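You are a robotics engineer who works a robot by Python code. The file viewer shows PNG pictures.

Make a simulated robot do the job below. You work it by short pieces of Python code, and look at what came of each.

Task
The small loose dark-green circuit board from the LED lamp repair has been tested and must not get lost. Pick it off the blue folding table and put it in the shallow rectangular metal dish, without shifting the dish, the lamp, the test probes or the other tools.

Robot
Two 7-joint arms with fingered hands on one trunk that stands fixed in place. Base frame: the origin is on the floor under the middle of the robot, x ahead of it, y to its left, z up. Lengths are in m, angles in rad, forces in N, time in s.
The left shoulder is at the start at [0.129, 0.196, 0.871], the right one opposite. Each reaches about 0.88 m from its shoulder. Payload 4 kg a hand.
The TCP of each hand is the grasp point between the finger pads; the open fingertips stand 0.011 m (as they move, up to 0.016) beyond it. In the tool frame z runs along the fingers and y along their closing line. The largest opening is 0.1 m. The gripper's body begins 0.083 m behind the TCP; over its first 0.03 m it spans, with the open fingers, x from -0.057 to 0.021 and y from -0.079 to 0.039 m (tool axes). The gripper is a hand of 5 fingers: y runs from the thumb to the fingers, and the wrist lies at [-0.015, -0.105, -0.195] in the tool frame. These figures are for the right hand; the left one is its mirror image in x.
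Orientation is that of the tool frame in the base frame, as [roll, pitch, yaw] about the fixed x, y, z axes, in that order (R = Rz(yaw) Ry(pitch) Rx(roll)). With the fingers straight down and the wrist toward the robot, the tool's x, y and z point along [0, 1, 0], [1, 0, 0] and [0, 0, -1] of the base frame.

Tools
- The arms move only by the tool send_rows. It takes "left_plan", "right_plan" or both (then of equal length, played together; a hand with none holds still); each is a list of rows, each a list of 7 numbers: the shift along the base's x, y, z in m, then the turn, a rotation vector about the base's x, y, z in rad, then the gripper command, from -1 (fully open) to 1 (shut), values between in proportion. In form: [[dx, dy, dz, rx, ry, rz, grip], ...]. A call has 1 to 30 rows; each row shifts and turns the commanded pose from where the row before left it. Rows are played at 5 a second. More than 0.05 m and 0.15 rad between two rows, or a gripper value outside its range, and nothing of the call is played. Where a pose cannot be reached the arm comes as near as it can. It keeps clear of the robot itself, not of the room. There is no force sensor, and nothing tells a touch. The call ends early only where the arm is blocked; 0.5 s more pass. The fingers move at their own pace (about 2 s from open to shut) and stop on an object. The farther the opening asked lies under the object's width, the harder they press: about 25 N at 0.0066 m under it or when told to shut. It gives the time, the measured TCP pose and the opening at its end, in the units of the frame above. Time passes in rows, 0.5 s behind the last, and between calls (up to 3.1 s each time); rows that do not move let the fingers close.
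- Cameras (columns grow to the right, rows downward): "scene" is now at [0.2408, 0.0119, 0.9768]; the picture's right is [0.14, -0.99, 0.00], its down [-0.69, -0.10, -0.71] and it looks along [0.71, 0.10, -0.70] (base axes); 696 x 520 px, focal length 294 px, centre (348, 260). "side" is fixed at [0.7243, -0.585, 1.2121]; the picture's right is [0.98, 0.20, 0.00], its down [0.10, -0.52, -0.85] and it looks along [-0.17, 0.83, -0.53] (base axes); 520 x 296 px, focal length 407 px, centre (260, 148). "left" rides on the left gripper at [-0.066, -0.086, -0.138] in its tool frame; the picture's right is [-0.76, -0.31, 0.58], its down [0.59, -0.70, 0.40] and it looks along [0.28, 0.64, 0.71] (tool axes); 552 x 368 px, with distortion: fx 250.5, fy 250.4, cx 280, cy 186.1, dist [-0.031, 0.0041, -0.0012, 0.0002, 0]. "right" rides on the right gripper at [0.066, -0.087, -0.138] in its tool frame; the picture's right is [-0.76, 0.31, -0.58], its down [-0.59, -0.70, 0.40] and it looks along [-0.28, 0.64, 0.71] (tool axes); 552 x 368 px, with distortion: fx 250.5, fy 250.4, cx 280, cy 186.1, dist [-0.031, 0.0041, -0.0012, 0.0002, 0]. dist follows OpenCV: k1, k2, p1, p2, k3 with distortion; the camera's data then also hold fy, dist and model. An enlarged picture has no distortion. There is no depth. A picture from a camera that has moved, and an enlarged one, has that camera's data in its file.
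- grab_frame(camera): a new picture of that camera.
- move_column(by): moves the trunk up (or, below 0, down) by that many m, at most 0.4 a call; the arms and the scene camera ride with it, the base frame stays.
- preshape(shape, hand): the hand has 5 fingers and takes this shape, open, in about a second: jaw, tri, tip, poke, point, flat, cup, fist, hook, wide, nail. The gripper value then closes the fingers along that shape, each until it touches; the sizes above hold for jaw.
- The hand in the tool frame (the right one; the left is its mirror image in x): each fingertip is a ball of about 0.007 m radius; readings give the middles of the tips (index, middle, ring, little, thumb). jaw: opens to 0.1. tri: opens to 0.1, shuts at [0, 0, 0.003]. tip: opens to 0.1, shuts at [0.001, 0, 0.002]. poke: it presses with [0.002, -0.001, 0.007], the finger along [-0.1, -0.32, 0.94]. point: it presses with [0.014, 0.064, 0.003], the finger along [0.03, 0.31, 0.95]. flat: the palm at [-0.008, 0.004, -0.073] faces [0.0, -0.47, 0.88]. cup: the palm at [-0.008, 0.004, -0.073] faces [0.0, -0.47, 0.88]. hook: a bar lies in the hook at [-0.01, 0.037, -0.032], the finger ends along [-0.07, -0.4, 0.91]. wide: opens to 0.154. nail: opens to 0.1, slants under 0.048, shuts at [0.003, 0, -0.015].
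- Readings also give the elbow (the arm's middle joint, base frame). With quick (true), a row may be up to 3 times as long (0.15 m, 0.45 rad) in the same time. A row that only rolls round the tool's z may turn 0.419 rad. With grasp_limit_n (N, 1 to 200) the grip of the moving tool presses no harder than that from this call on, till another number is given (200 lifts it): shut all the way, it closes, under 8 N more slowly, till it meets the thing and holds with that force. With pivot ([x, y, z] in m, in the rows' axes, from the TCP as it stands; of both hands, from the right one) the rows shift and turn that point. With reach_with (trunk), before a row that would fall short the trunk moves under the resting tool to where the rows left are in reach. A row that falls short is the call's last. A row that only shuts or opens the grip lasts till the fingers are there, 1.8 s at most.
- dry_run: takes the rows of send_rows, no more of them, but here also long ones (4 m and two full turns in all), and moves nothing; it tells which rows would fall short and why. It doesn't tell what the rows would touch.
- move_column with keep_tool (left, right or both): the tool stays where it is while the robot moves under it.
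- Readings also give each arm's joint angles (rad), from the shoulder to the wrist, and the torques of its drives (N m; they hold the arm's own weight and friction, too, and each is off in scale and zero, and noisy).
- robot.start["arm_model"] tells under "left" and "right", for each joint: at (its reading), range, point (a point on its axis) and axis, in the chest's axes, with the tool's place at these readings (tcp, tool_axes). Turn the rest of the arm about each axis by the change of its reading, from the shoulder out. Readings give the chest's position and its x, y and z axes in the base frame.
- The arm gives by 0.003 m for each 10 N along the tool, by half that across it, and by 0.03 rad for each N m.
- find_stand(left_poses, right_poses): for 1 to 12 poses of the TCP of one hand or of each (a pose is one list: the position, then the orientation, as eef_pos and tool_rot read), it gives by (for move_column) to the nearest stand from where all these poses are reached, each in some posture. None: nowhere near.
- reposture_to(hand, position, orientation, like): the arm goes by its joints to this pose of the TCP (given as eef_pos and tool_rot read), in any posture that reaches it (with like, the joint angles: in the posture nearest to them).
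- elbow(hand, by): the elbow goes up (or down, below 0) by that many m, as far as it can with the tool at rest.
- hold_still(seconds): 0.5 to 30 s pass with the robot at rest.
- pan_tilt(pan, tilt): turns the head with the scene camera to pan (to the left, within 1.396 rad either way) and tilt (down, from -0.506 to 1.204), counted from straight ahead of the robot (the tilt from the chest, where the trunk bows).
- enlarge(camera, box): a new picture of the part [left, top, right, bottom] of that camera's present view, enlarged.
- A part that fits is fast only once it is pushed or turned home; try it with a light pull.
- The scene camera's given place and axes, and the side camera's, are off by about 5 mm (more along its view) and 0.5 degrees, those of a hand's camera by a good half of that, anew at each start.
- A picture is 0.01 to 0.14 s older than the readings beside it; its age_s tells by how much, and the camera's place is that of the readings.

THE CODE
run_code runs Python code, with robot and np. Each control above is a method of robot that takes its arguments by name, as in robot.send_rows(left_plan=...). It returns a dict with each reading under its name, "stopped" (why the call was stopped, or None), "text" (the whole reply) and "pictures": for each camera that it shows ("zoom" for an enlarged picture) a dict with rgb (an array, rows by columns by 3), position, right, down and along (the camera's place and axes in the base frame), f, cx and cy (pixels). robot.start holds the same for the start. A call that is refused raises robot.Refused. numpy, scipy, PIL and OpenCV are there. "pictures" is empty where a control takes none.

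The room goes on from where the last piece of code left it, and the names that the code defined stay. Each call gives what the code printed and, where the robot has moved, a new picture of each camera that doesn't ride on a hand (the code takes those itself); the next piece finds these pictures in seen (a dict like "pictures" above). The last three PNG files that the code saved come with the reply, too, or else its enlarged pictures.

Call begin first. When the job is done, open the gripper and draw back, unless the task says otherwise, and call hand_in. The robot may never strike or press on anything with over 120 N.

Request:
begin()

```text
The code runs in /workdir/runs/start0.
t: 0.0
left_eef_pos: [0.4535, 0.3105, 0.8987]
left_tool_rot: [3.141, 0.0, 1.573]
left_opening: 0.0999
left_shape: jaw
left_fingertips: [[-0.0066, 0.0555, 0.0004], [0.0111, 0.0566, 0.0034], [0.0279, 0.0578, -0.0005], [0.0431, 0.053, -0.0207], [-0.0003, -0.0577, 0.0031]]
left_joint angles: [1.609, 1.223, -0.278, 2.257, 1.55, -2.011, 0.829]
left_joint torques: [13.16, 2.84, 3.59, -2.75, -0.37, 0.53, 0.01]
left_elbow: [0.2583, 0.5156, 0.8577]
right_eef_pos: [0.5907, -0.2189, 0.9046]
right_tool_rot: [-3.14, 0.0, 1.572]
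right_opening: 0.1001
right_shape: jaw
right_fingertips: [[0.0058, 0.0552, -0.0003], [-0.0113, 0.0571, 0.0042], [-0.0277, 0.0578, 0.0003], [-0.0423, 0.0531, -0.0218], [-0.0003, -0.0582, 0.0032]]
right_joint angles: [1.848, 0.792, -0.672, 1.93, 1.176, -2.011, 0.815]
right_joint torques: [17.06, 1.21, 4.33, 0.41, -0.5, 0.61, -0.13]
right_elbow: [0.3864, -0.4274, 0.871]
trunk travel left (down, up): [-0.075, 0.672]
chest position: [0.1116, -0.0007, 0.8779]
chest axes: [[0.9296, 0.0004, -0.3685], [-0.0004, 1.0, 0.0], [0.3685, 0.0002, 0.9296]]
head pan, tilt: [0.14, 0.775]
at 0 s; pictures: scene, side
```

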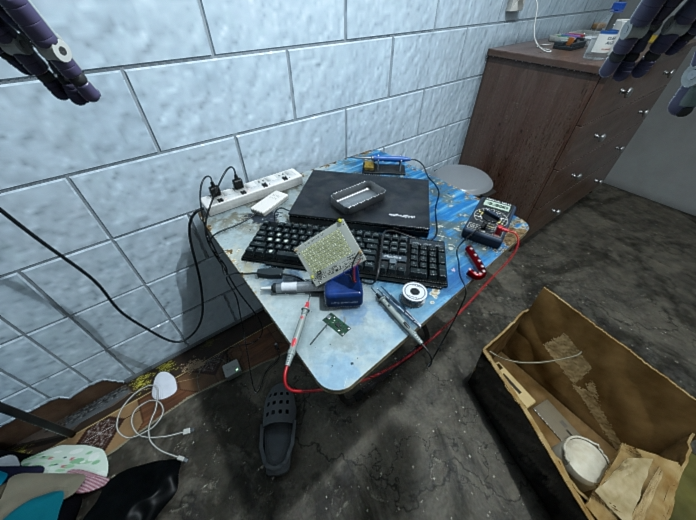

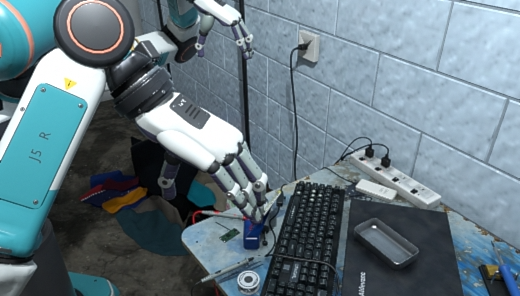

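```python
from PIL import Image
import json
def save(p,name):
    Image.fromarray(np.asarray(p['rgb']).astype('uint8')).save(name)
def meta(p): return {k:v for k,v in p.items() if k!='rgb'}
print({k:(v if k not in('pictures',) else None) for k,v in robot.start.items()})
r=robot.enlarge(camera='scene',box=[280,270,400,360]); z1=r['pictures']['zoom']; save(z1,'a.png'); print(meta(z1))
r=robot.enlarge(camera='scene',box=[300,155,420,245]); z2=r['pictures']['zoom']; save(z2,'b.png'); print(meta(z2))
r=robot.enlarge(camera='side',box=[180,195,300,285]); z3=r['pictures']['zoom']; save(z3,'c.png'); print(meta(z3))
```

```text
{'stopped': None, 'text': 't: 0.0\nleft_eef_pos: [0.4535, 0.3105, 0.8987]\nleft_tool_rot: [3.141, 0.0, 1.573]\nleft_opening: 0.0999\nleft_shape: jaw\nleft_fingertips: [[-0.0066, 0.0555, 0.0004], [0.0111, 0.0566, 0.0034], [0.0279, 0.0578, -0.0005], [0.0431, 0.053, -0.0207], [-0.0003, -0.0577, 0.0031]]\nleft_joint angles: [1.609, 1.223, -0.278, 2.257, 1.55, -2.011, 0.829]\nleft_joint torques: [13.16, 2.84, 3.59, -2.75, -0.37, 0.53, 0.01]\nleft_elbow: [0.2583, 0.5156, 0.8577]\nright_eef_pos: [0.5907, -0.2189, 0.9046]\nright_tool_rot: [-3.14, 0.0, 1.572]\nright_opening: 0.1001\nright_shape: jaw\nright_fingertips: [[0.0058, 0.0552, -0.0003], [-0.0113, 0.0571, 0.0042], [-0.0277, 0.0578, 0.0003], [-0.0423, 0.0531, -0.0218], [-0.0003, -0.0582, 0.0032]]\nright_joint angles: [1.848, 0.792, -0.672, 1.93, 1.176, -2.011, 0.815]\nright_joint torques: [17.06, 1.21, 4.33, 0.41, -0.5, 0.61, -0.13]\nright_elbow: [0.3864, -0.4274, 0.871]\ntrunk travel left (down, up): [-0.075, 0.672]\nchest position: [0.1116, -0.0007, 0.8779]\nchest axes: [[0.9296, 0.0004, -0.3685], [-0.0004, 1.0, 0.0], [0.3685, 0.0002, 0.9296]]\nhead pan, tilt: [0.14, 0.775]', 't': 0.0, 'left_eef_pos': [0.4535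, 0.3105, 0.8987], 'left_tool_rot': [3.141, 0.0, 1.573], 'left_opening': 0.0999, 'left_shape': 'jaw', 'left_fingertips': [[-0.0066, 0.0555, 0.0004], [0.0111, 0.0566, 0.0034], [0.0279, 0.0578, -0.0005], [0.0431, 0.053, -0.0207], [-0.0003, -0.0577, 0.0031]], 'left_joint angles': [1.609, 1.223, -0.278, 2.257, 1.55, -2.011, 0.829], 'left_joint torques': [13.16, 2.84, 3.59, -2.75, -0.37, 0.53, 0.01], 'left_elbow': [0.2583, 0.5156, 0.8577], 'right_eef_pos': [0.5907, -0.2189, 0.9046], 'right_tool_rot': [-3.14, 0.0, 1.572], 'right_opening': 0.1001, 'right_shape': 'jaw', 'right_fingertips': [[0.0058, 0.0552, -0.0003], [-0.0113, 0.0571, 0.0042], [-0.0277, 0.0578, 0.0003], [-0.0423, 0.0531, -0.0218], [-0.0003, -0.0582, 0.0032]], 'right_joint angles': [1.848, 0.792, -0.672, 1.93, 1.176, -2.011, 0.815], 'right_joint torques': [17.06, 1.21, 4.33, 0.41, -0.5, 0.61, -0.13], 'right_elbow': [0.3864, -0.4274, 0.871], 'trunk travel left (down, up)': [-0.075, 0.672], 'chest position': [0.1116, -0.0007, 0.8779], 'chest axes': [[0.9296, 0.0004, -0.3685], [-0.0004, 1.0, 0.0], [0.3685, 0.0002, 0.9296]], 'head pan, tilt': [0.14, 0.775], 'pictures': None, 'arm_model': {'left': {'at': [1.60954, 1.22348, -0.27838, 2.25601, 1.55003, -2.0101, 0.82955], 'range': [[-1.15192, 2.96706], [-0.40143, 2.56563], [-2.56563, 2.56563], [0.03491, 2.51327], [-2.86234, 2.86234], [-2.00713, 2.00713], [-3.00197, 3.00197]], 'point': [[0.0195, 0.1252, 0.0002], [0.0195, 0.1962, 0.0002], [0.0545, 0.293, 0.0016], [0.1429, 0.516, 0.0343], [0.1506, 0.4687, 0.1287], [0.141, 0.3249, 0.2888], [0.188, 0.3249, 0.2602]], 'axis': [[0.0, -1.0, 0.0], [-0.0393, 0.0, 0.9992], [-0.3401, -0.9403, -0.0134], [0.9142, -0.3272, -0.2391], [0.0446, 0.6675, -0.7432], [-0.3837, -0.6755, -0.6297], [-0.8538, -0.0004, 0.5206]], 'slides': [False, False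, False, False, False, False, False], 'tcp': [0.3107, 0.31, 0.1463], 'tool_axes': [[-0.0005, 1.0, -0.0001], [0.9296, 0.0005, 0.3685], [0.3685, 0.0001, -0.9296]]}, 'right': {'at': [1.8483, 0.79273, -0.67108, 1.92981, 1.17548, -2.0101, 0.81524], 'range': [[-1.15192, 2.96706], [-0.40143, 2.56563], [-2.56563, 2.56563], [0.03491, 2.51327], [-2.86234, 2.86234], [-2.00713, 2.00713], [-3.00197, 3.00197]], 'point': [[0.0195, -0.1252, 0.0002], [0.0195, -0.1962, 0.0002], [0.089, -0.2696, 0.02], [0.2575, -0.4274, 0.0929], [0.275, -0.3762, 0.1839], [0.2665, -0.2343, 0.3457], [0.3134, -0.2343, 0.317]], 'axis': [[0.0, -1.0, 0.0], [0.2744, 0.0, -0.9616], [0.675, -0.7123, 0.1926], [-0.707, -0.5497, 0.4449], [-0.0395, 0.6589, 0.7512], [0.3794, -0.6856, 0.6213], [0.8535, 0.0, -0.5212]], 'slides': [False, False, False, False, False, False, False], 'tcp': [0.436, -0.2193, 0.2031], 'tool_axes': [[0.0, 1.0, -0.0001], [0.9298, 0.0001, 0.368], [0.368, 0.0, -0.9298]]}}}
{'position': array([0.2408, 0.0119, 0.9768]), 'right': array([ 0.1402, -0.9901,  0.    ]), 'down': array([-0.6926, -0.098 , -0.7147]), 'along': array([ 0.7076,  0.1002, -0.6995]), 'f': 1698.9, 'cx': 394.2, 'cy': -57.8, 'age_s': 0.027}
{'position': array([0.2408, 0.0119, 0.9768]), 'right': array([ 0.1402, -0.9901,  0.    ]), 'down': array([-0.6926, -0.098 , -0.7147]), 'along': array([ 0.7076,  0.1002, -0.6995]), 'f': 1698.9, 'cx': 278.7, 'cy': 606.7, 'age_s': 0.027}
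{'position': array([ 0.7243, -0.585 ,  1.2121]), 'right': array([0.9801, 0.1983, 0.    ]), 'down': array([ 0.1042, -0.5151, -0.8508]), 'along': array([-0.1688,  0.8339, -0.5255]), 'f': 1337.3, 'cx': 325.8, 'cy': -154.6, 'age_s': 0.083}
at 0 s; pictures: a.png, b.png, c.png
```

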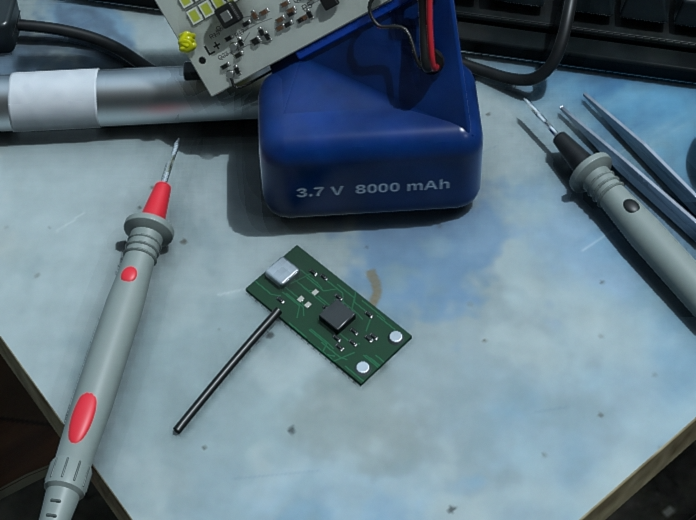

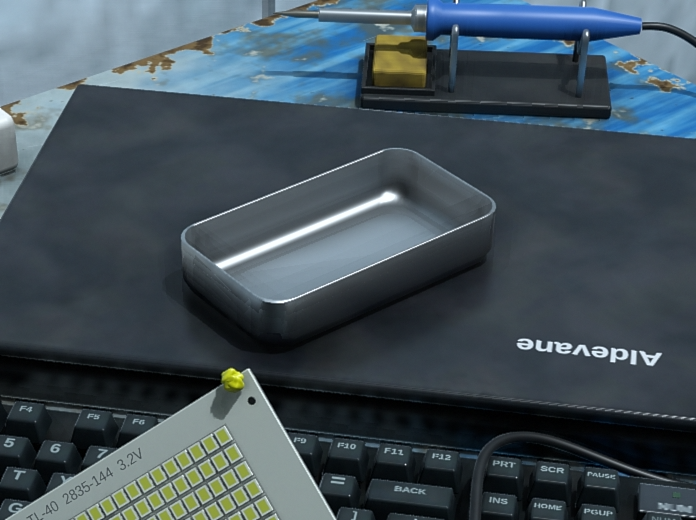

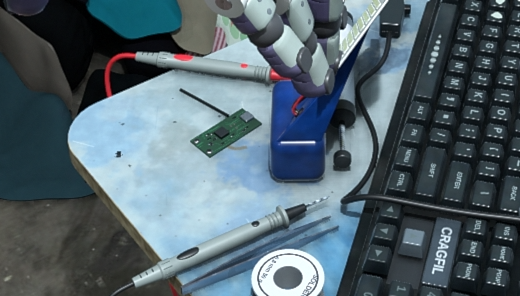

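```python
r=robot.enlarge(camera='scene',box=[302,305,362,350]); zb1=r['pictures']['zoom']; save(zb1,'a.png'); print(meta(zb1),zb1['rgb'].shape)
r=robot.enlarge(camera='side',box=[205,212,265,247]); zb2=r['pictures']['zoom']; save(zb2,'b.png'); print(meta(zb2),zb2['rgb'].shape)
r=robot.enlarge(camera='side',box=[330,205,450,280]); zd2=r['pictures']['zoom']; save(zd2,'c.png'); print(meta(zd2),zd2['rgb'].shape)
```

```text
{'position': array([0.2408, 0.0119, 0.9768]), 'right': array([ 0.1402, -0.9901,  0.    ]), 'down': array([-0.6926, -0.098 , -0.7147]), 'along': array([ 0.7076,  0.1002, -0.6995]), 'f': 3397.8, 'cx': 532.9, 'cy': -520.0, 'age_s': 0.027} (520, 696, 3)
{'position': array([ 0.7243, -0.585 ,  1.2121]), 'right': array([0.9801, 0.1983, 0.    ]), 'down': array([ 0.1042, -0.5151, -0.8508]), 'along': array([-0.1688,  0.8339, -0.5255]), 'f': 3438.9, 'cx': 471.4, 'cy': -541.3, 'age_s': 0.083} (296, 520, 3)
{'position': array([ 0.7243, -0.585 ,  1.2121]), 'right': array([0.9801, 0.1983, 0.    ]), 'down': array([ 0.1042, -0.5151, -0.8508]), 'along': array([-0.1688,  0.8339, -0.5255]), 'f': 1604.8, 'cx': -253.1, 'cy': -225.0, 'age_s': 0.083} (296, 520, 3)
at 0 s; pictures: a.png, b.png, c.png
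```

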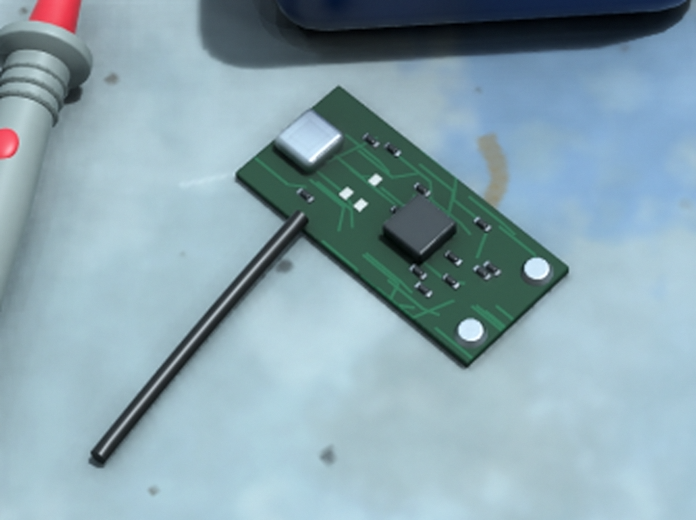

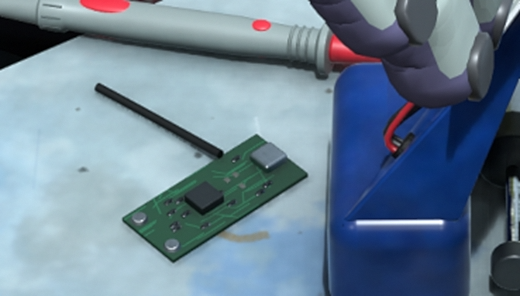

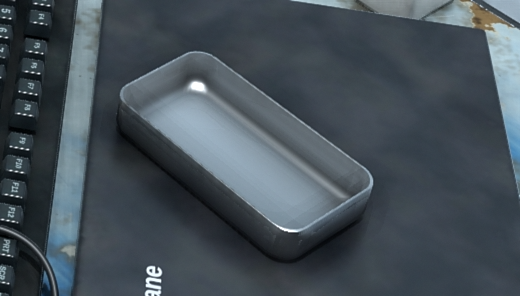

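```python
def ray(p,u,v):
    d=np.array(p['along'])+np.array(p['right'])*(u-p['cx'])/p['f']+np.array(p['down'])*(v-p['cy'])/p.get('fy',p['f'])
    return np.array(p['position']),d/np.linalg.norm(d)
def tri(*obs):
    A=np.zeros((3,3));b=np.zeros(3);rs=[ray(*o) for o in obs]
    for o,d in rs:
        M=np.eye(3)-np.outer(d,d);A+=M;b+=M@o
    x=np.linalg.solve(A,b)
    return x,[float(np.linalg.norm(np.cross(x-o,d))) for o,d in rs]
def onz(p,u,v,z):
    o,d=ray(p,u,v); return o+d*(z-o[2])/d[2]
def proj(p,X):
    q=np.array(X)-np.array(p['position']); z=q@p['along']
    return np.array([p['cx']+p['f']*(q@p['right'])/z,p['cy']+p.get('fy',p['f'])*(q@p['down'])/z])
np.set_printoptions(precision=4,suppress=True)
pairs={'A':((339,86),(308,174)),'B':((569,268),(173,260)),'C':((467,364),(122,218)),'D':((236,175),(257,134)),'wtip':((97,458),(98,88)),'wroot':((302,216),(221,154)),'pad1':((537,268),(172,244)),'pad2':((470,329),(139,217))}
P={}
for k,(a,b) in pairs.items():
    P[k],e=tri((zb1,*a),(zb2,*b)); print(k,P[k],e)
for a,b in ['AB','BC','CD','DA']: print(a,b,np.linalg.norm(P[a]-P[b]))
dp={'nl':((183,238),(196,52)),'nr':((272,302),(121,92)),'fr':((495,205),(292,231)),'fl':((397,149),(372,178))}
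dp={'1':((183,238),(196,52)),'2':((272,302),(121,92)),'3':((495,205),(292,231)),'4':((397,149),(372,178))}
for k,(a,b) in dp.items():
    P[k],e=tri((z2,*a),(zd2,*b)); print(k,P[k],e)
```

```text
A [0.5405 0.0861 0.551 ] [0.0034172457159808664, 0.0034172457159808395]
B [0.5132 0.0471 0.5517] [0.003337145337159282, 0.0033371453371592204]
C [0.4956 0.0593 0.5518] [0.003362795905494946, 0.0033627959054948835]
D [0.5228 0.0985 0.5509] [0.003588271136311675, 0.0035882711363116942]
wtip [0.4743 0.1081 0.551 ] [0.0033764776357190574, 0.003376477635718905]
wroot [0.5158 0.087  0.553 ] [0.003445810435729717, 0.003445810435729649]
pad1 [0.5118 0.0516 0.5529] [0.0033097589601210078, 0.0033097589601210047]
pad2 [0.5004 0.0596 0.5529] [0.0032442209680548506, 0.0032442209680549963]
A B 0.0476010361431755
B C 0.021476988203737887
C D 0.047722867160503064
D A 0.021625769354705598
1 [0.8347 0.1377 0.6003] [0.003953789776060392, 0.003953789776060494]
2 [0.793  0.0949 0.6013] [0.00408957404959306, 0.004089574049593165]
3 [0.8766 0.0121 0.6007] [0.0034922916097481185, 0.003492291609747913]
4 [0.92   0.0574 0.5996] [0.0039949120102421055, 0.0039949120102420865]
at 0 s; pictures: none, as the robot has not moved
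```

```python
r=robot.grab_frame(camera='left'); L0=r['pictures']['left']; save(L0,'a.png'); print(meta(L0))
r=robot.grab_frame(camera='right'); R0=r['pictures']['right']; save(R0,'b.png'); print(meta(R0))
r=robot.enlarge(camera='scene',box=[250,205,410,325]); zl=r['pictures']['zoom']; save(zl,'c.png'); print(meta(zl))
```

```text
{'position': array([0.3676, 0.2438, 1.0372]), 'right': array([-0.3073, -0.7569, -0.5767]), 'down': array([-0.7034,  0.5888, -0.398 ]), 'along': array([ 0.6409,  0.2835, -0.7134]), 'f': 250.5, 'cx': 280.0, 'cy': 186.1, 'fy': 250.4, 'dist': array([-0.031 ,  0.0041, -0.0012,  0.0002,  0.    ]), 'model': 'radial', 'age_s': 0.018}
{'position': array([ 0.5047, -0.1512,  1.0438]), 'right': array([ 0.3083, -0.7559,  0.5774]), 'down': array([-0.7031, -0.59  , -0.397 ]), 'along': array([ 0.6407, -0.2837, -0.7134]), 'f': 250.5, 'cx': 280.0, 'cy': 186.1, 'fy': 250.4, 'dist': array([-0.031 ,  0.0041, -0.0012,  0.0002,  0.    ]), 'model': 'radial', 'age_s': 0.018}
{'position': array([0.2408, 0.0119, 0.9768]), 'right': array([ 0.1402, -0.9901,  0.    ]), 'down': array([-0.6926, -0.098 , -0.7147]), 'along': array([ 0.7076,  0.1002, -0.6995]), 'f': 1274.2, 'cx': 426.0, 'cy': 238.3, 'age_s': 0.027}
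at 0 s; pictures: a.png, b.png, c.png
```

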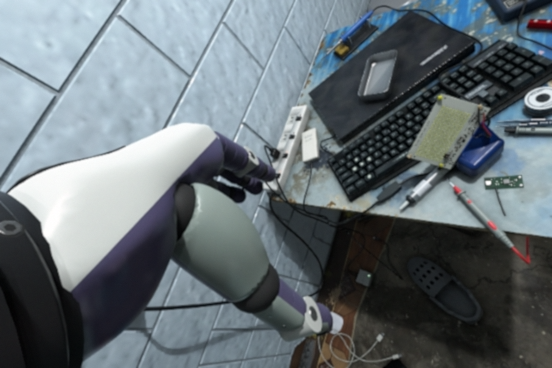

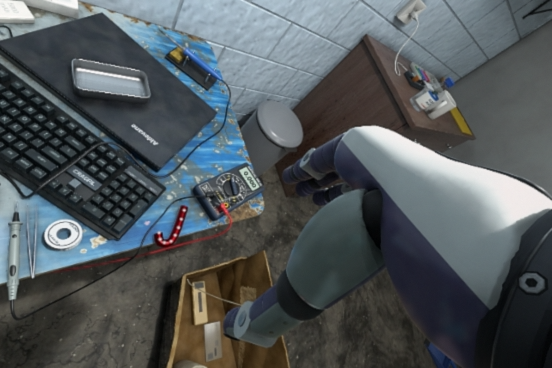

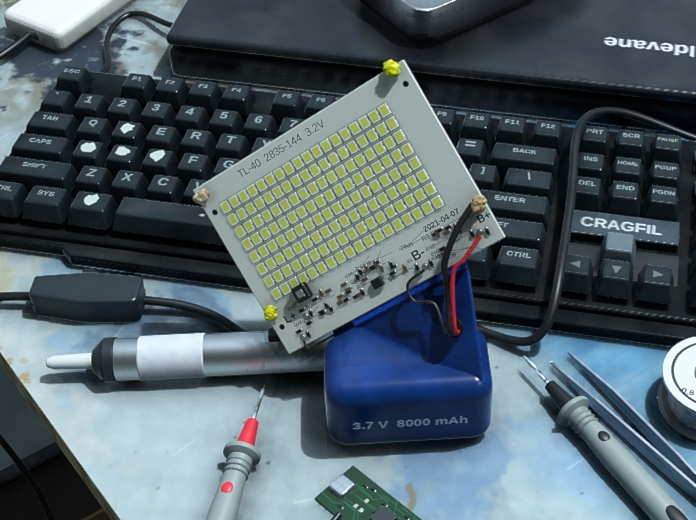

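```python
r=robot.enlarge(camera='left',box=[380,85,545,215]); zL=r['pictures']['zoom']; save(zL,'a.png'); print(meta(zL),zL['rgb'].shape)
r=robot.enlarge(camera='side',box=[215,170,335,260]); zS=r['pictures']['zoom']; save(zS,'b.png'); print(meta(zS))
r=robot.enlarge(camera='right',box=[50,40,170,120]); zR=r['pictures']['zoom']; save(zR,'c.png'); print(meta(zR))
```

```text
{'position': array([0.3676, 0.2438, 1.0372]), 'right': array([-0.3073, -0.7569, -0.5767]), 'down': array([-0.7034,  0.5888, -0.398 ]), 'along': array([ 0.6409,  0.2835, -0.7134]), 'f': 693.5, 'cx': -242.7, 'cy': 288.5, 'age_s': 0.018} (372, 552, 3)
{'position': array([ 0.7243, -0.585 ,  1.2121]), 'right': array([0.9801, 0.1983, 0.    ]), 'down': array([ 0.1042, -0.5151, -0.8508]), 'along': array([-0.1688,  0.8339, -0.5255]), 'f': 1337.3, 'cx': 210.7, 'cy': -72.4, 'age_s': 0.083}
{'position': array([ 0.5047, -0.1512,  1.0438]), 'right': array([ 0.3083, -0.7559,  0.5774]), 'down': array([-0.7031, -0.59  , -0.397 ]), 'along': array([ 0.6407, -0.2837, -0.7134]), 'f': 1091.2, 'cx': 1034.8, 'cy': 658.9, 'age_s': 0.018}
at 0 s; pictures: a.png, b.png, c.png
```

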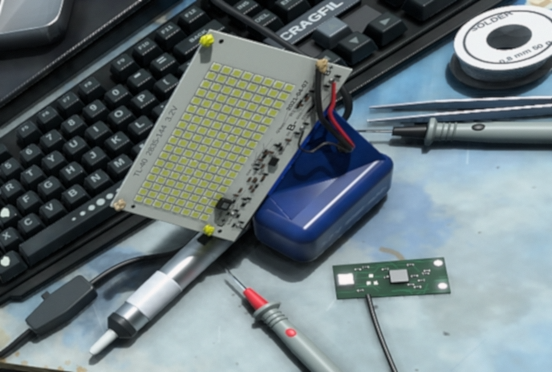

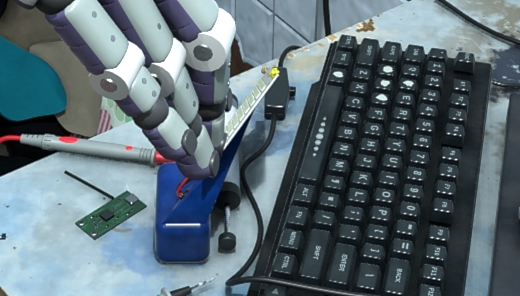

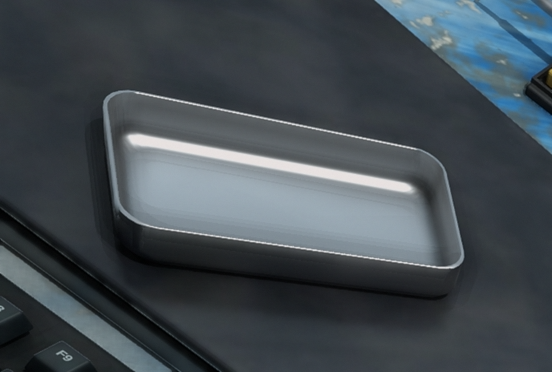

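```python
lp={'top':((403,60),(211,31)),'left':((199,199),(115,206)),'bot':((290,354),(235,242)),'right':((507,238),(353,68)),'y1':((391,68),(207,41)),'y2':((270,312),(208,231)),'t1':((200,195),(119,205)),'t2':((479,203),(323,65)),'probe':((263,388),(225,270))}
for k,(a,b) in lp.items():
    P[k],e=tri((zl,*a),(zL,*b)); print(k,P[k],np.round(e,4))
bp={'A':(333,266),'B':(443,258),'C':(450,292),'D':(337,299),'pad1':(438,264),'pad2':(442,286)}
for k,b in bp.items():
    x,e=tri((zb1,*pairs[k][0]),(zL,*b)); print(k,x,np.round(e,4),end=' | ')
    x,e=tri((zb2,*pairs[k][1]),(zL,*b)); print(x,np.round(e,4),end=' | ')
    x,e=tri((zb1,*pairs[k][0]),(zb2,*pairs[k][1]),(zL,*b)); print(x,np.round(e,4))
print('base bottom',onz(zl,333,444,0.55),onz(zl,485,437,0.55))
for z in (0.57,0.58,0.59): print('base top',onz(zl,328,385,z),onz(zl,491,380,z))
print('probe',onz(z1,178,140,0.553),onz(z1,148,228,0.558),onz(z1,70,470,0.558))
print('probe2',onz(z1,527,100,0.553),onz(z1,590,175,0.558),onz(z1,690,280,0.558))
from scipy.spatial.transform import Rotation as Rot
def Rm(rpy): return Rot.from_euler('xyz',rpy).as_matrix()
for h in ('left','right'):
    for yaw in (np.pi/2-0.61,np.pi/2-0.61+np.pi/2):
        ps=[[0.518,0.073,0.555,np.pi,0,yaw],[0.518,0.073,0.70,np.pi,0,yaw]]
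        try: print(h,yaw,robot.find_stand(**{h+'_poses':ps})['text'])
        except Exception as e: print(e)
    for yaw in (np.pi/2-0.61,np.pi/2,np.pi/2+0.78,np.pi/2-0.78):
        ps=[[0.856,0.075,0.58,np.pi,0,yaw],[0.856,0.075,0.70,np.pi,0,yaw]]
        try: print(h,'dish',yaw,robot.find_stand(**{h+'_poses':ps})['text'])
        except Exception as e: print(e)
```

```text
top [0.6367 0.0783 0.6784] [0.0022 0.0022]
left [0.6207 0.1642 0.6092] [0.0017 0.0017]
bot [0.5794 0.1201 0.5618] [0.0031 0.0031]
right [0.5978 0.0316 0.6259] [0.0021 0.0021]
y1 [0.6345 0.0826 0.6759] [0.0021 0.0021]
y2 [0.5884 0.1296 0.5769] [0.0031 0.0031]
t1 [0.6174 0.1626 0.6141] [0.0023 0.0023]
t2 [0.6033 0.0438 0.6378] [0.0023 0.0023]
probe [0.5748 0.1323 0.5429] [0.0027 0.0027]
A [0.5436 0.0874 0.5373] [0.0032 0.0032] | [0.5393 0.0932 0.5469] [0.0019 0.0019] | [0.54   0.0894 0.5472] [0.0052 0.0036 0.0037]
B [0.5158 0.0477 0.5375] [0.0035 0.0035] | [0.5118 0.0544 0.5469] [0.0018 0.0018] | [0.5125 0.0505 0.5476] [0.0054 0.0035 0.004 ]
C [0.4981 0.06   0.5375] [0.0031 0.0031] | [0.4943 0.0664 0.5476] [0.0016 0.0016] | [0.4949 0.0626 0.5479] [0.0052 0.0034 0.0036]
D [0.5258 0.1001 0.5367] [0.0031 0.0031] | [0.5216 0.1057 0.5471] [0.0018 0.0018] | [0.5223 0.1019 0.5471] [0.0053 0.0037 0.0036]
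pad1 [0.514  0.0523 0.5392] [0.0036 0.0036] | [0.5101 0.0589 0.5481] [0.0019 0.0019] | [0.5109 0.0549 0.5488] [0.0053 0.0035 0.004 ]
pad2 [0.5026 0.0604 0.5392] [0.0034 0.0034] | [0.4989 0.0667 0.5484] [0.0017 0.0017] | [0.4996 0.0629 0.5489] [0.0052 0.0034 0.0038]
base bottom [0.5475 0.0939 0.55  ] [0.5598 0.0325 0.55  ]
base top [0.5619 0.0978 0.57  ] [0.5738 0.0322 0.57  ]
base top [0.554  0.0957 0.58  ] [0.5656 0.0317 0.58  ]
base top [0.5461 0.0936 0.59  ] [0.5575 0.0312 0.59  ]
probe [0.5706 0.1282 0.553 ] [0.5324 0.128  0.558 ] [0.4524 0.1295 0.558 ]
probe2 [0.6028 0.0195 0.553 ] [ 0.5711 -0.0025  0.558 ] [ 0.5365 -0.0337  0.558 ]
left 0.9607963267948966 by: 0.0
left 2.5315926535897932 by: 0.0
left dish 0.9607963267948966 by: None
left dish 1.5707963267948966 by: None
left dish 2.350796326794897 by: None
left dish 0.7907963267948965 by: None
right 0.9607963267948966 by: 0.0
right 2.5315926535897932 by: 0.0
right dish 0.9607963267948966 by: None
right dish 1.5707963267948966 by: None
right dish 2.350796326794897 by: None
right dish 0.7907963267948965 by: None
at 0 s; pictures: scene, side
```

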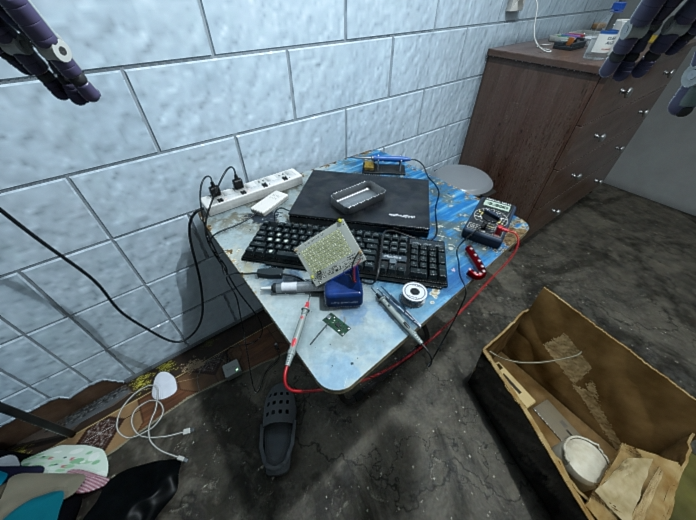

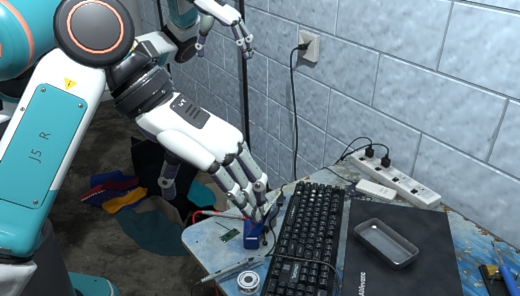

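```python
def Rt(a,t=0.0,s=0.0):
    # a: heading of tool y; t: fingers lean forward along the heading; s: lean about tool y
    h=np.array([np.cos(a),np.sin(a),0]);Z=np.array([0,0,1.])
    z=np.sin(t)*h-np.cos(t)*Z; y=np.cos(t)*h+np.sin(t)*Z; x=np.cross(y,z)
    return np.stack([x,y,z],1)@Rot.from_rotvec([0,s,0]).as_matrix()
def rpy(R): return list(Rot.from_matrix(R).as_euler('xyz'))
import time
t0=time.time()
for h in ('left','right'):
    for a in (-0.75,-0.4,0,0.4,0.82):
        row=[]
        for t in (0.1,0.2,0.35,0.5):
            ps=[[0.86,0.07,0.585]+rpy(Rt(a,t)),[0.86,0.07,0.65]+rpy(Rt(a,t))]
            row.append(robot.find_stand(**{h+'_poses':ps})['by'])
        print(h,a,row,time.time()-t0)
```

```text
left -0.75 [None, None, None, 0.0] 0.5260860919952393
left -0.4 [None, 0.0, 0.0, 0.0] 1.0490882396697998
left 0 [0.0, 0.0, 0.0, 0.0] 1.5956647396087646
left 0.4 [None, 0.0, 0.0, 0.0] 2.108851194381714
left 0.82 [None, None, None, None] 2.6131556034088135
right -0.75 [None, None, None, None] 3.1281075477600098
right -0.4 [None, None, None, None] 3.6674153804779053
right 0 [None, None, None, 0.0] 4.189154386520386
right 0.4 [None, None, 0.0, 0.0] 4.704645395278931
right 0.82 [None, None, None, None] 5.222322463989258
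at 0 s; pictures: scene, side
```

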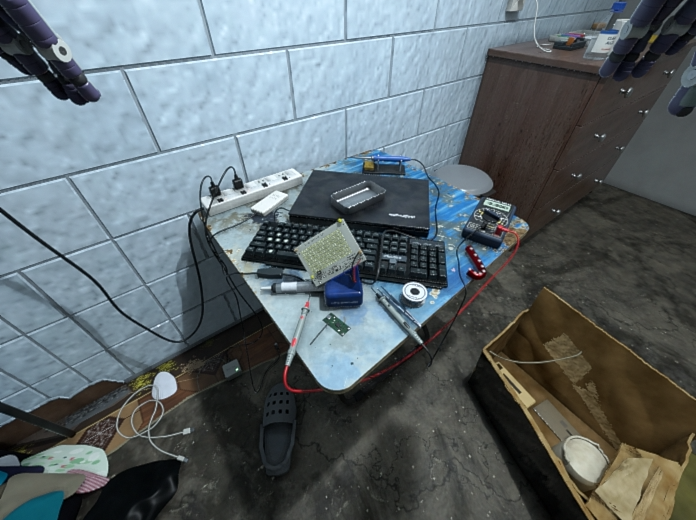

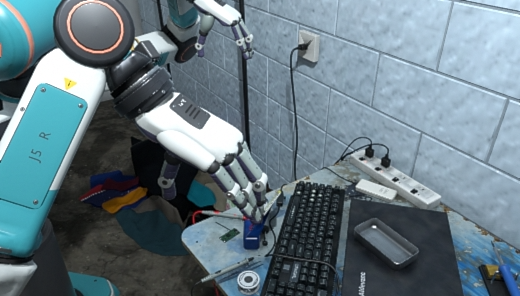

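```python
r=robot.preshape(shape='nail',hand='left'); print(r['left_opening'],r['left_fingertips'])
for g in (0.0,0.2,0.36,0.6):
    r=robot.send_rows(left_plan=[[0,0,0,0,0,0,g]]*3); print(g,r['t'],r['left_opening'],r['left_fingertips'])
r=robot.send_rows(left_plan=[[0,0,0,0,0,0,0.36]]*3); print(r['text'])
r2=robot.grab_frame(camera='left'); save(r2['pictures']['left'],'a.png')
r2=robot.enlarge(camera='side',box=[150,0,290,80]); save(r2['pictures']['zoom'],'b.png')
```

```text
0.0999 [[-0.0011, 0.0549, 0.0003], [0.0083, -0.0096, -0.0302], [0.0242, -0.0159, -0.0357], [0.0351, -0.0138, -0.0432], [-0.0003, -0.0577, 0.0031]]
0.0 3.8 0.0503 [[-0.0006, 0.0316, -0.0119], [0.0082, -0.0114, -0.0327], [0.0237, -0.0172, -0.041], [0.0338, -0.0163, -0.0481], [-0.0012, -0.0321, -0.0123]]
0.2 5.0 0.0398 [[-0.0013, 0.0272, -0.0141], [0.0091, -0.0129, -0.032], [0.0231, -0.0174, -0.0413], [0.0327, -0.0159, -0.0487], [-0.0022, -0.0267, -0.0147]]
0.36 7.2 0.0321 [[-0.0017, 0.0224, -0.0137], [0.0091, -0.0129, -0.032], [0.0231, -0.0174, -0.0413], [0.0327, -0.0159, -0.0487], [-0.002, -0.0235, -0.0153]]
0.6 9.1 0.019 [[-0.0027, 0.016, -0.0142], [0.0096, -0.0106, -0.0325], [0.024, -0.0169, -0.0408], [0.0337, -0.0156, -0.0482], [-0.0027, -0.0181, -0.0148]]
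t: 10.2
left_eef_pos: [0.4536, 0.3113, 0.8991]
left_tool_rot: [-3.14, 0.0, 1.573]
left_opening: 0.0318
left_shape: nail
left_fingertips: [[-0.0024, 0.0234, -0.0142], [0.0096, -0.0106, -0.0325], [0.024, -0.0169, -0.0408], [0.0337, -0.0156, -0.0482], [-0.0023, -0.024, -0.0149]]
left_joint angles: [1.609, 1.225, -0.278, 2.255, 1.552, -2.011, 0.829]
left_joint torques: [13.15, 2.94, 3.75, -2.85, -0.35, 0.5, 0.01]
left_elbow: [0.2556, 0.5155, 0.8571]
right_eef_pos: [0.5904, -0.2189, 0.9043]
right_tool_rot: [-3.14, 0.0, 1.572]
right_opening: 0.1001
right_shape: jaw
right_fingertips: [[0.0058, 0.0552, -0.0003], [-0.0113, 0.0571, 0.0042], [-0.0277, 0.0578, 0.0003], [-0.0423, 0.0531, -0.0218], [-0.0003, -0.0582, 0.0032]]
right_joint angles: [1.847, 0.792, -0.67, 1.93, 1.176, -2.011, 0.815]
right_joint torques: [17.23, 0.94, 4.21, 0.41, -0.45, 0.6, -0.03]
right_elbow: [0.3856, -0.4248, 0.87]
left joints allow a turn about the tool's z of: [2.094, -0.349]
trunk travel left (down, up): [-0.075, 0.672]
chest position: [0.1116, -0.0008, 0.8779]
chest axes: [[0.9296, 0.0001, -0.3685], [-0.0001, 1.0, 0.0], [0.3685, 0.0001, 0.9296]]
head pan, tilt: [0.14, 0.775]
at 10 s; pictures: scene, side, a.png, b.png
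```

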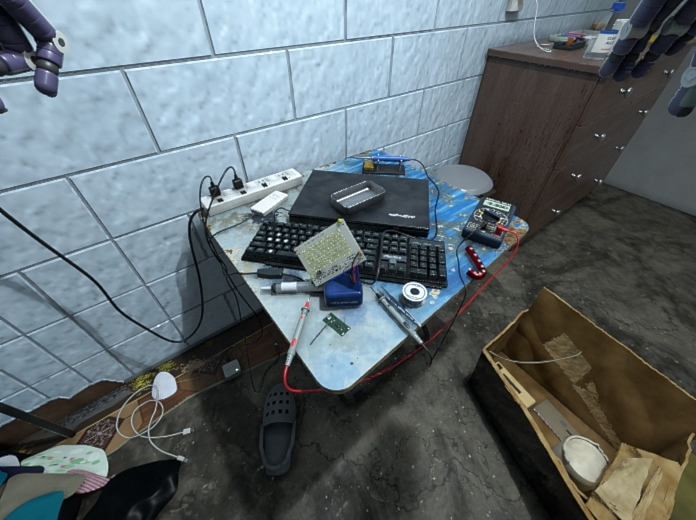

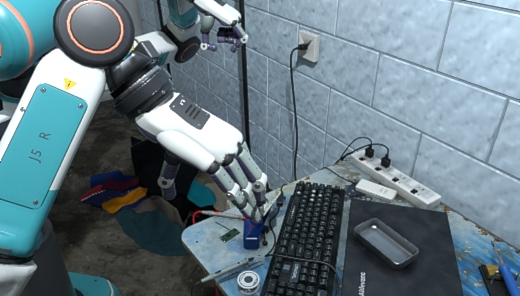

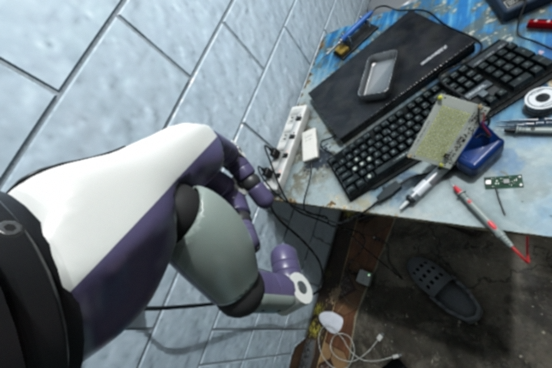

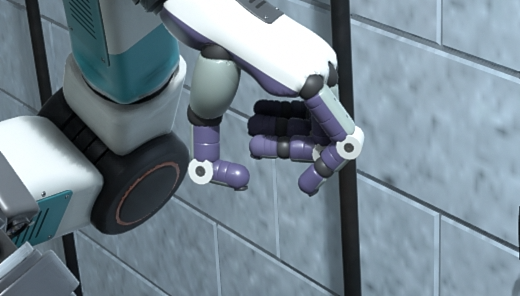

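```python
zh=r2['pictures']['zoom']
def ony(p,u,v,y):
    o,d=ray(p,u,v); return o+d*(y-o[1])/d[1]
S=r
def pose(h='left',s=None):
    s=s or S
    return np.array(s[h+'_eef_pos']),Rm(s[h+'_tool_rot'])
p,R=pose()
for k,uv in {'itip':(308,184),'inail':(309,196),'ijoint':(350,148),'iout':(363,145),'imcp':(313,85),'ttip':(238,178),'tnail':(244,190),'tjoint':(200,172),'tlow':(200,184),'tback':(188,172)}.items():
    print(k,R.T@(ony(zh,*uv,0.309)-p))
G={'left':0.36,'right':-1}
def plan(p0,R0,p1,R1,g,step=0.03,rstep=0.1):
    dp=np.array(p1)-p0; rv=Rot.from_matrix(R1@R0.T).as_rotvec()
    n=int(max(1,np.ceil(np.linalg.norm(dp)/step),np.ceil(np.linalg.norm(rv)/rstep)))
    return [list(map(float,list(dp/n)+list(rv/n)+[g]))]*n
def go(p1,R1=None,h='left',g=None,step=0.03,rstep=0.1,dry=False,**kw):
    global S
    p0,R0=pose(h)
    if R1 is None: R1=R0
    gg=G[h] if g is None else g
    rows=plan(p0,R0,p1,R1,gg,step,rstep)
    if dry:
        return robot.dry_run(**{h+'_plan':rows})['text']
    G[h]=gg
    S=robot.send_rows(**{h+'_plan':rows},**kw)
    p,R=pose(h)
    print('t',S['t'],'stopped',S['stopped'],'pos',p,'err',p-np.array(p1),'rot err',Rot.from_matrix(R@R1.T).as_rotvec(),'open',S[h+'_opening'])
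    return S
print(go([0.518,0.073,0.72],Rt(-0.61),dry=True))
print(go([0.518,0.073,0.54],Rt(-0.61),dry=True))
print(go([0.42,-0.30,0.90],h='right',dry=True))
```

```text
itip [-0.0024  0.0256 -0.0105]
inail [-0.0024  0.026  -0.0028]
ijoint [-0.0024  0.0532 -0.035 ]
iout [-0.0024  0.0614 -0.0374]
imcp [-0.0024  0.0309 -0.0723]
ttip [-0.0023 -0.0201 -0.0113]
tnail [-0.0023 -0.0166 -0.0038]
tjoint [-0.0022 -0.0451 -0.0136]
tlow [-0.0022 -0.0457 -0.0057]
tback [-0.0022 -0.0532 -0.0131]
every row is in reach
left fingertips at the last pose, as now bent (base frame): [[0.536, 0.056, 0.734], [0.515, 0.085, 0.752], [0.518, 0.101, 0.761], [0.525, 0.108, 0.768], [0.498, 0.083, 0.735]]
every row is in reach
left fingertips at the last pose, as now bent (base frame): [[0.536, 0.057, 0.555], [0.514, 0.085, 0.573], [0.518, 0.101, 0.582], [0.524, 0.109, 0.589], [0.497, 0.084, 0.556]]
every row is in reach
right fingertips at the last pose, as now bent (base frame): [[0.476, -0.294, 0.902], [0.478, -0.311, 0.898], [0.478, -0.328, 0.902], [0.474, -0.343, 0.923], [0.363, -0.3, 0.899]]
at 10 s; pictures: scene, side
```

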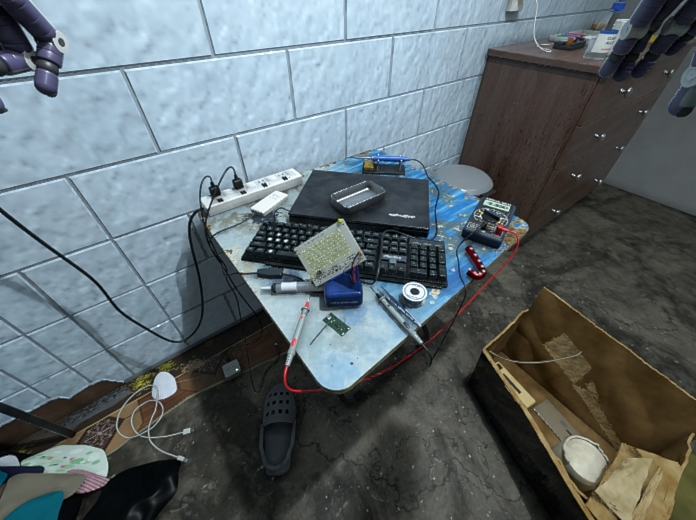

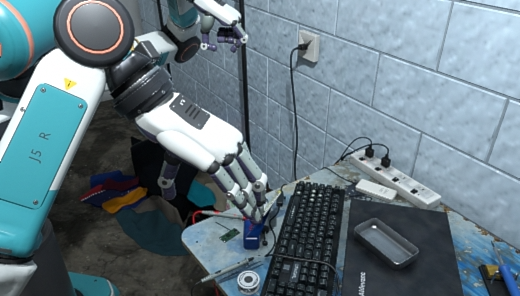

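```python
go([0.42,-0.30,0.90],h='right')
views={}
def snap(name,cam='left'):
    r=robot.grab_frame(camera=cam); p=r['pictures'][cam]; p['tcp']=pose(cam); views[name]=p; return p
go([0.47,0.15,0.78],Rt(-0.3)); save(snap('v1'),'a.png')
go([0.50,0.08,0.70],Rt(-0.61)); save(snap('v2'),'b.png')
r2=robot.enlarge(camera='side',box=[200,170,320,270]); zS2=r2['pictures']['zoom']; save(zS2,'c.png')
print(S['text'])
```

```text
t 12.1 stopped None pos [ 0.423  -0.2997  0.9004] err [0.003  0.0003 0.0004] rot err [ 0.     -0.0022 -0.    ] open 0.1001
t 14.0 stopped None pos [0.4715 0.1484 0.7815] err [ 0.0015 -0.0016  0.0015] rot err [ 0.004  -0.004   0.0012] open 0.0318
t 15.5 stopped None pos [0.4971 0.0789 0.6975] err [-0.0029 -0.0011 -0.0025] rot err [-0.0051  0.0067 -0.0018] open 0.0318
t: 15.5
left_eef_pos: [0.4971, 0.0789, 0.6975]
left_tool_rot: [-3.139, 0.008, 0.959]
left_opening: 0.0318
left_shape: nail
left_fingertips: [[-0.0024, 0.0234, -0.0142], [0.0096, -0.0106, -0.0325], [0.024, -0.0169, -0.0408], [0.0337, -0.0156, -0.0482], [-0.0023, -0.024, -0.0149]]
left_joint angles: [1.443, 0.841, -0.904, 2.407, 1.084, -1.529, 0.747]
left_joint torques: [18.41, 1.92, 5.45, 0.78, -0.26, 0.61, 0.0]
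left_elbow: [0.3547, 0.4372, 0.765]
right_eef_pos: [0.423, -0.3001, 0.9003]
right_tool_rot: [-3.14, 0.0, 1.572]
right_opening: 0.1001
right_shape: jaw
right_fingertips: [[0.0058, 0.0552, -0.0003], [-0.0113, 0.0571, 0.0042], [-0.0277, 0.0578, 0.0003], [-0.0423, 0.0531, -0.0218], [-0.0003, -0.0582, 0.0032]]
right_joint angles: [2.079, 1.431, -0.77, 2.328, 1.721, -1.826, 0.888]
right_joint torques: [7.82, -0.67, 3.29, -2.47, -0.55, 0.62, -0.12]
right_elbow: [0.1938, -0.5357, 0.8993]
left joints allow a turn about the tool's z of: [3.84, -2.618]
trunk travel left (down, up): [-0.075, 0.672]
chest position: [0.1116, 0.0, 0.8752]
chest axes: [[0.9283, 0.0001, -0.3719], [-0.0001, 1.0, 0.0001], [0.3719, -0.0001, 0.9283]]
head pan, tilt: [0.14, 0.775]
at 15 s; pictures: scene, side, a.png, b.png, c.png
```

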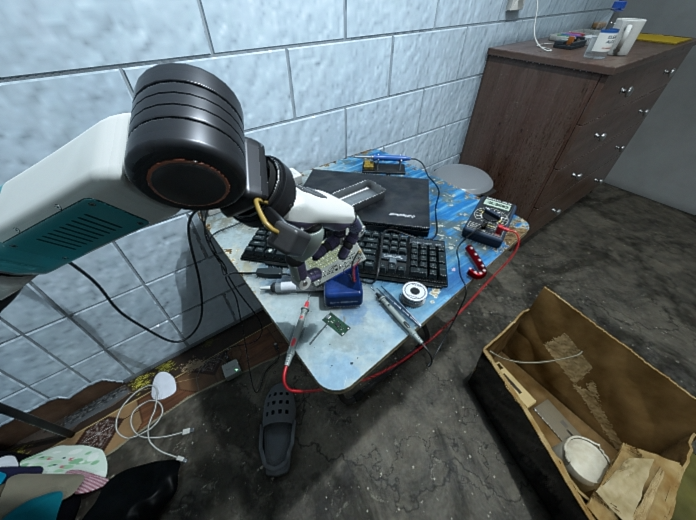

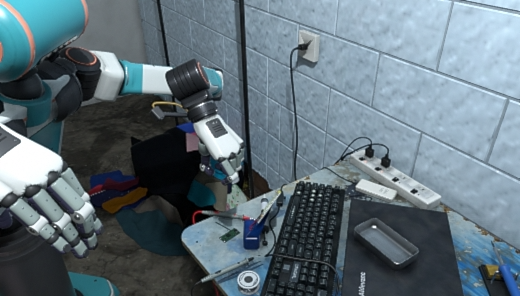

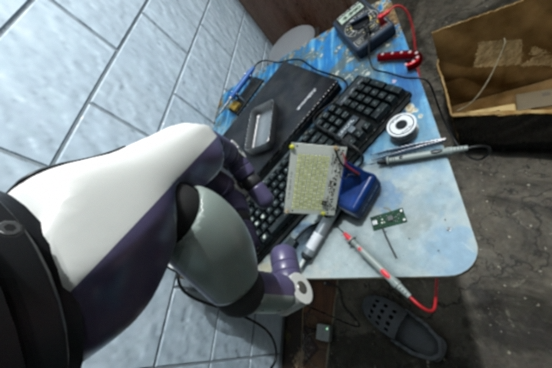

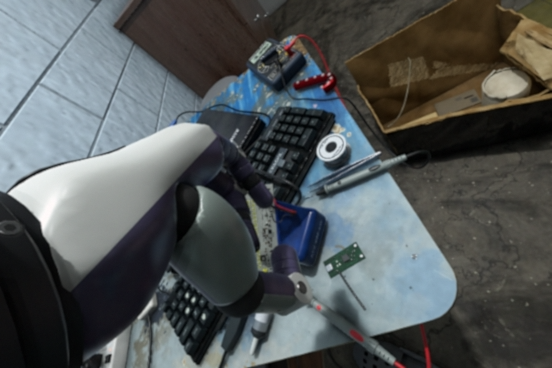

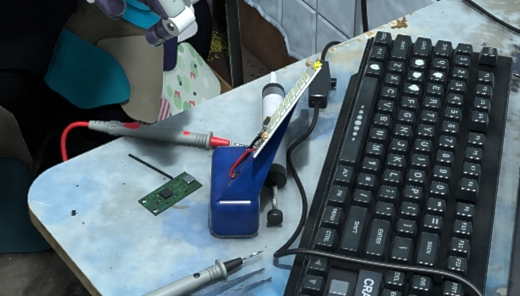

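```python
def settle(t=0.5):
    global S
    S=robot.hold_still(seconds=t); p,R=pose(); print('settled',p,S['left_tool_rot'],S['left_opening']); return S
def zoom(name,X,w=120,cam='left'):
    p=snap('_',cam); uv=proj(p,X); H,W=p['rgb'].shape[:2]; h=w*H/W
    l=int(np.clip(uv[0]-w/2,0,W-w)); t=int(np.clip(uv[1]-h/2,0,H-h))
    r=robot.enlarge(camera=cam,box=[l,t,int(l+w),int(t+h)]); z=r['pictures']['zoom']
    if cam in('left','right'): z['tcp']=pose(cam)
    views[name]=z; return z
settle()
save(zoom('w1',[0.535,0.07,0.55],150),'a.png')
go([0.44,0.11,0.66],Rt(-0.61)); settle()
save(zoom('w2',[0.535,0.07,0.55],150),'b.png')
go([0.58,0.13,0.76],Rt(-0.61)) if False else None
go([0.47,0.13,0.70],Rt(0.2)); settle()
save(zoom('w3',[0.535,0.07,0.55],150),'c.png')
for k in('w1','w2','w3'): print(meta(views[k]))
```

```text
settled [0.4972 0.0791 0.6977] [-3.139, 0.008, 0.959] 0.0318
t 16.8 stopped None pos [0.4684 0.0963 0.6781] err [ 0.0284 -0.0137  0.0181] rot err [0.0004 0.0041 0.0022] open 0.0318
settled [0.4686 0.0962 0.6786] [-3.134, 0.001, 0.958] 0.0318
t 17.9 stopped None pos [0.4703 0.0983 0.6792] err [ 0.0003 -0.0317 -0.0208] rot err [-0.0006  0.008  -0.7708] open 0.0318
settled [0.4708 0.0985 0.6795] [-3.134, 0.002, 1.0] 0.0318
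{'position': array([0.3912, 0.0741, 0.8368]), 'right': array([-0.6898, -0.4472, -0.5693]), 'down': array([-0.2413,  0.8834, -0.4015]), 'along': array([ 0.6826, -0.1395, -0.7174]), 'f': 909.0, 'cx': 76.8, 'cy': -45.8, 'age_s': 0.017, 'tcp': (array([0.4972, 0.0791, 0.6977]), array([[ 0.5743,  0.8186, -0.0067],
       [ 0.8186, -0.5744, -0.0051],
       [-0.008 , -0.0026, -1.    ]]))}
{'position': array([0.3606, 0.0915, 0.8172]), 'right': array([-0.6894, -0.4434, -0.5729]), 'down': array([-0.2411,  0.8861, -0.3959]), 'along': array([ 0.6831, -0.1347, -0.7177]), 'f': 914.2, 'cx': 153.9, 'cy': 57.0, 'age_s': 0.045, 'tcp': (array([0.4686, 0.0962, 0.6786]), array([[ 0.5752,  0.818 , -0.0068],
       [ 0.818 , -0.5751,  0.0035],
       [-0.001 , -0.0076, -1.    ]]))}
{'position': array([0.363 , 0.0883, 0.8194]), 'right': array([-0.6713, -0.4704, -0.5728]), 'down': array([-0.2778,  0.8762, -0.3939]), 'along': array([ 0.6871, -0.1053, -0.7189]), 'f': 914.2, 'cx': 139.2, 'cy': 64.2, 'age_s': 0.04, 'tcp': (array([0.4708, 0.0985, 0.6795]), array([[ 0.5403,  0.8414, -0.0075],
       [ 0.8415, -0.5403,  0.0024],
       [-0.002 , -0.0076, -1.    ]]))}
at 18 s; pictures: scene, side, a.png, b.png, c.png
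```

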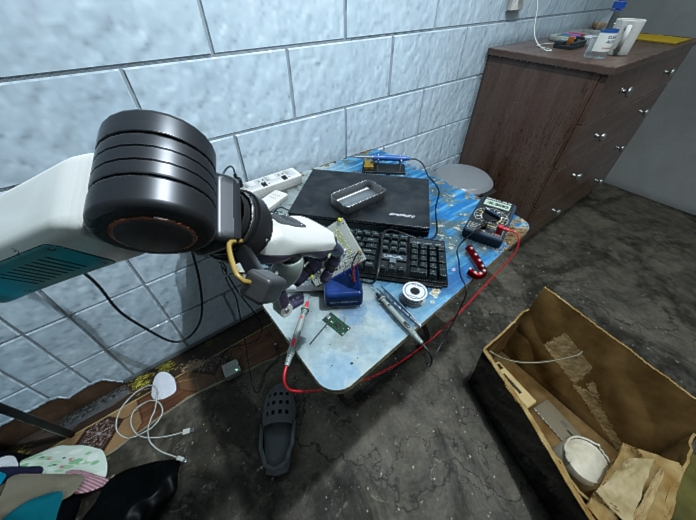

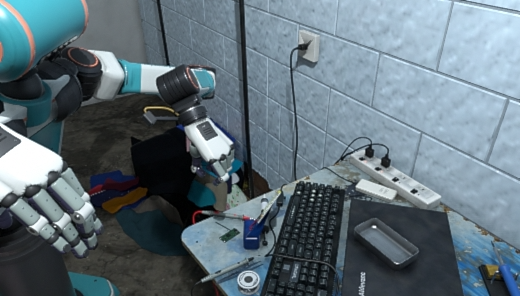

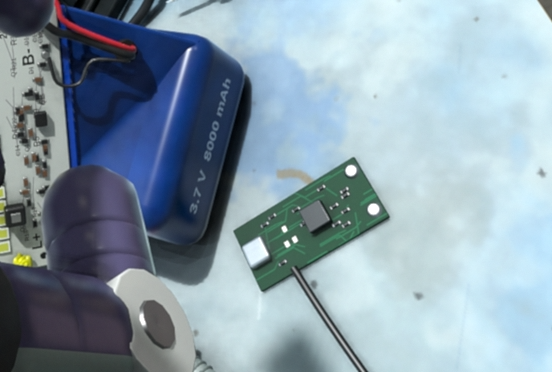

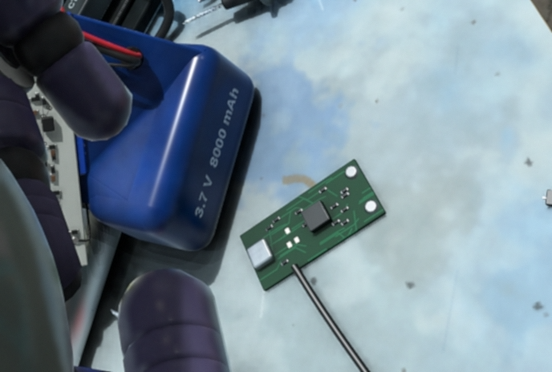

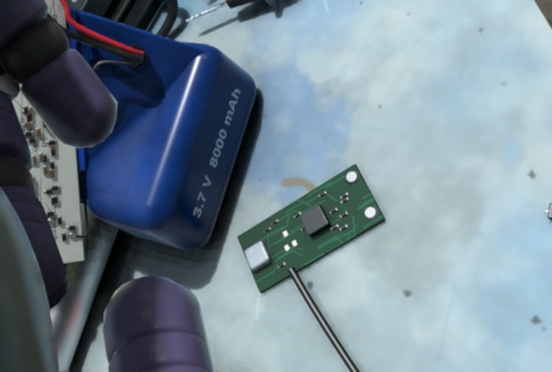

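```python
print(S['text'])
print(go([0.44,0.11,0.66],Rt(-0.61),dry=True))
print(go([0.47,0.13,0.70],Rt(0.2),dry=True))
print(go([0.515,0.07,0.66],Rt(-0.61),dry=True))
```

```text
t: 18.4
left_eef_pos: [0.4708, 0.0985, 0.6795]
left_tool_rot: [-3.134, 0.002, 1.0]
left_opening: 0.0318
left_shape: nail
left_fingertips: [[-0.0024, 0.0234, -0.0142], [0.0096, -0.0106, -0.0325], [0.024, -0.0169, -0.0408], [0.0337, -0.0156, -0.0482], [-0.0023, -0.024, -0.0149]]
left_joint angles: [1.367, 0.929, -0.899, 2.513, 1.031, -1.517, 0.808]
left_joint torques: [17.21, 2.68, 4.79, 1.24, -0.38, 0.52, 0.02]
left_elbow: [0.3286, 0.457, 0.7588]
right_eef_pos: [0.4229, -0.3001, 0.9002]
right_tool_rot: [-3.14, 0.0, 1.572]
right_opening: 0.1001
right_shape: jaw
right_fingertips: [[0.0058, 0.0552, -0.0003], [-0.0113, 0.0571, 0.0042], [-0.0277, 0.0578, 0.0003], [-0.0423, 0.0531, -0.0218], [-0.0003, -0.0582, 0.0032]]
right_joint angles: [2.079, 1.431, -0.77, 2.328, 1.721, -1.826, 0.888]
right_joint torques: [7.9, -1.05, 3.3, -2.44, -0.53, 0.59, -0.12]
right_elbow: [0.1938, -0.5357, 0.8993]
trunk travel left (down, up): [-0.075, 0.672]
chest position: [0.1116, 0.0001, 0.8752]
chest axes: [[0.9283, 0.0001, -0.3719], [-0.0001, 1.0, 0.0001], [0.3719, 0.0, 0.9283]]
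head pan, tilt: [0.14, 0.775]
left hand would fall short: row 1, 2 (row 1: joint 4 at its end (1 is at the shoulder); short by 0.018 m and 0.017 rad; the last pose is in reach with the trunk moved by 0.1 m; with reach_with the robot looks for a place from which the rows are in reach)
left fingertips at the last pose, as now bent (base frame): [[0.458, 0.096, 0.674], [0.436, 0.124, 0.692], [0.44, 0.14, 0.701], [0.447, 0.148, 0.708], [0.419, 0.123, 0.675]]
left hand would fall short: row 1, 2, 4, 5, 8 (row 1: joint 4 at its end (1 is at the shoulder); short by 0.003 m and 0.052 rad; the last pose is in reach with the trunk moved by 0.05 m; with reach_with the robot looks for a place from which the rows are in reach)
left fingertips at the last pose, as now bent (base frame): [[0.493, 0.133, 0.714], [0.458, 0.137, 0.732], [0.449, 0.151, 0.741], [0.448, 0.161, 0.748], [0.447, 0.124, 0.715]]
every row is in reach
left fingertips at the last pose, as now bent (base frame): [[0.533, 0.056, 0.674], [0.511, 0.085, 0.692], [0.515, 0.1, 0.701], [0.522, 0.108, 0.708], [0.494, 0.083, 0.675]]
at 18 s; pictures: scene, side
```

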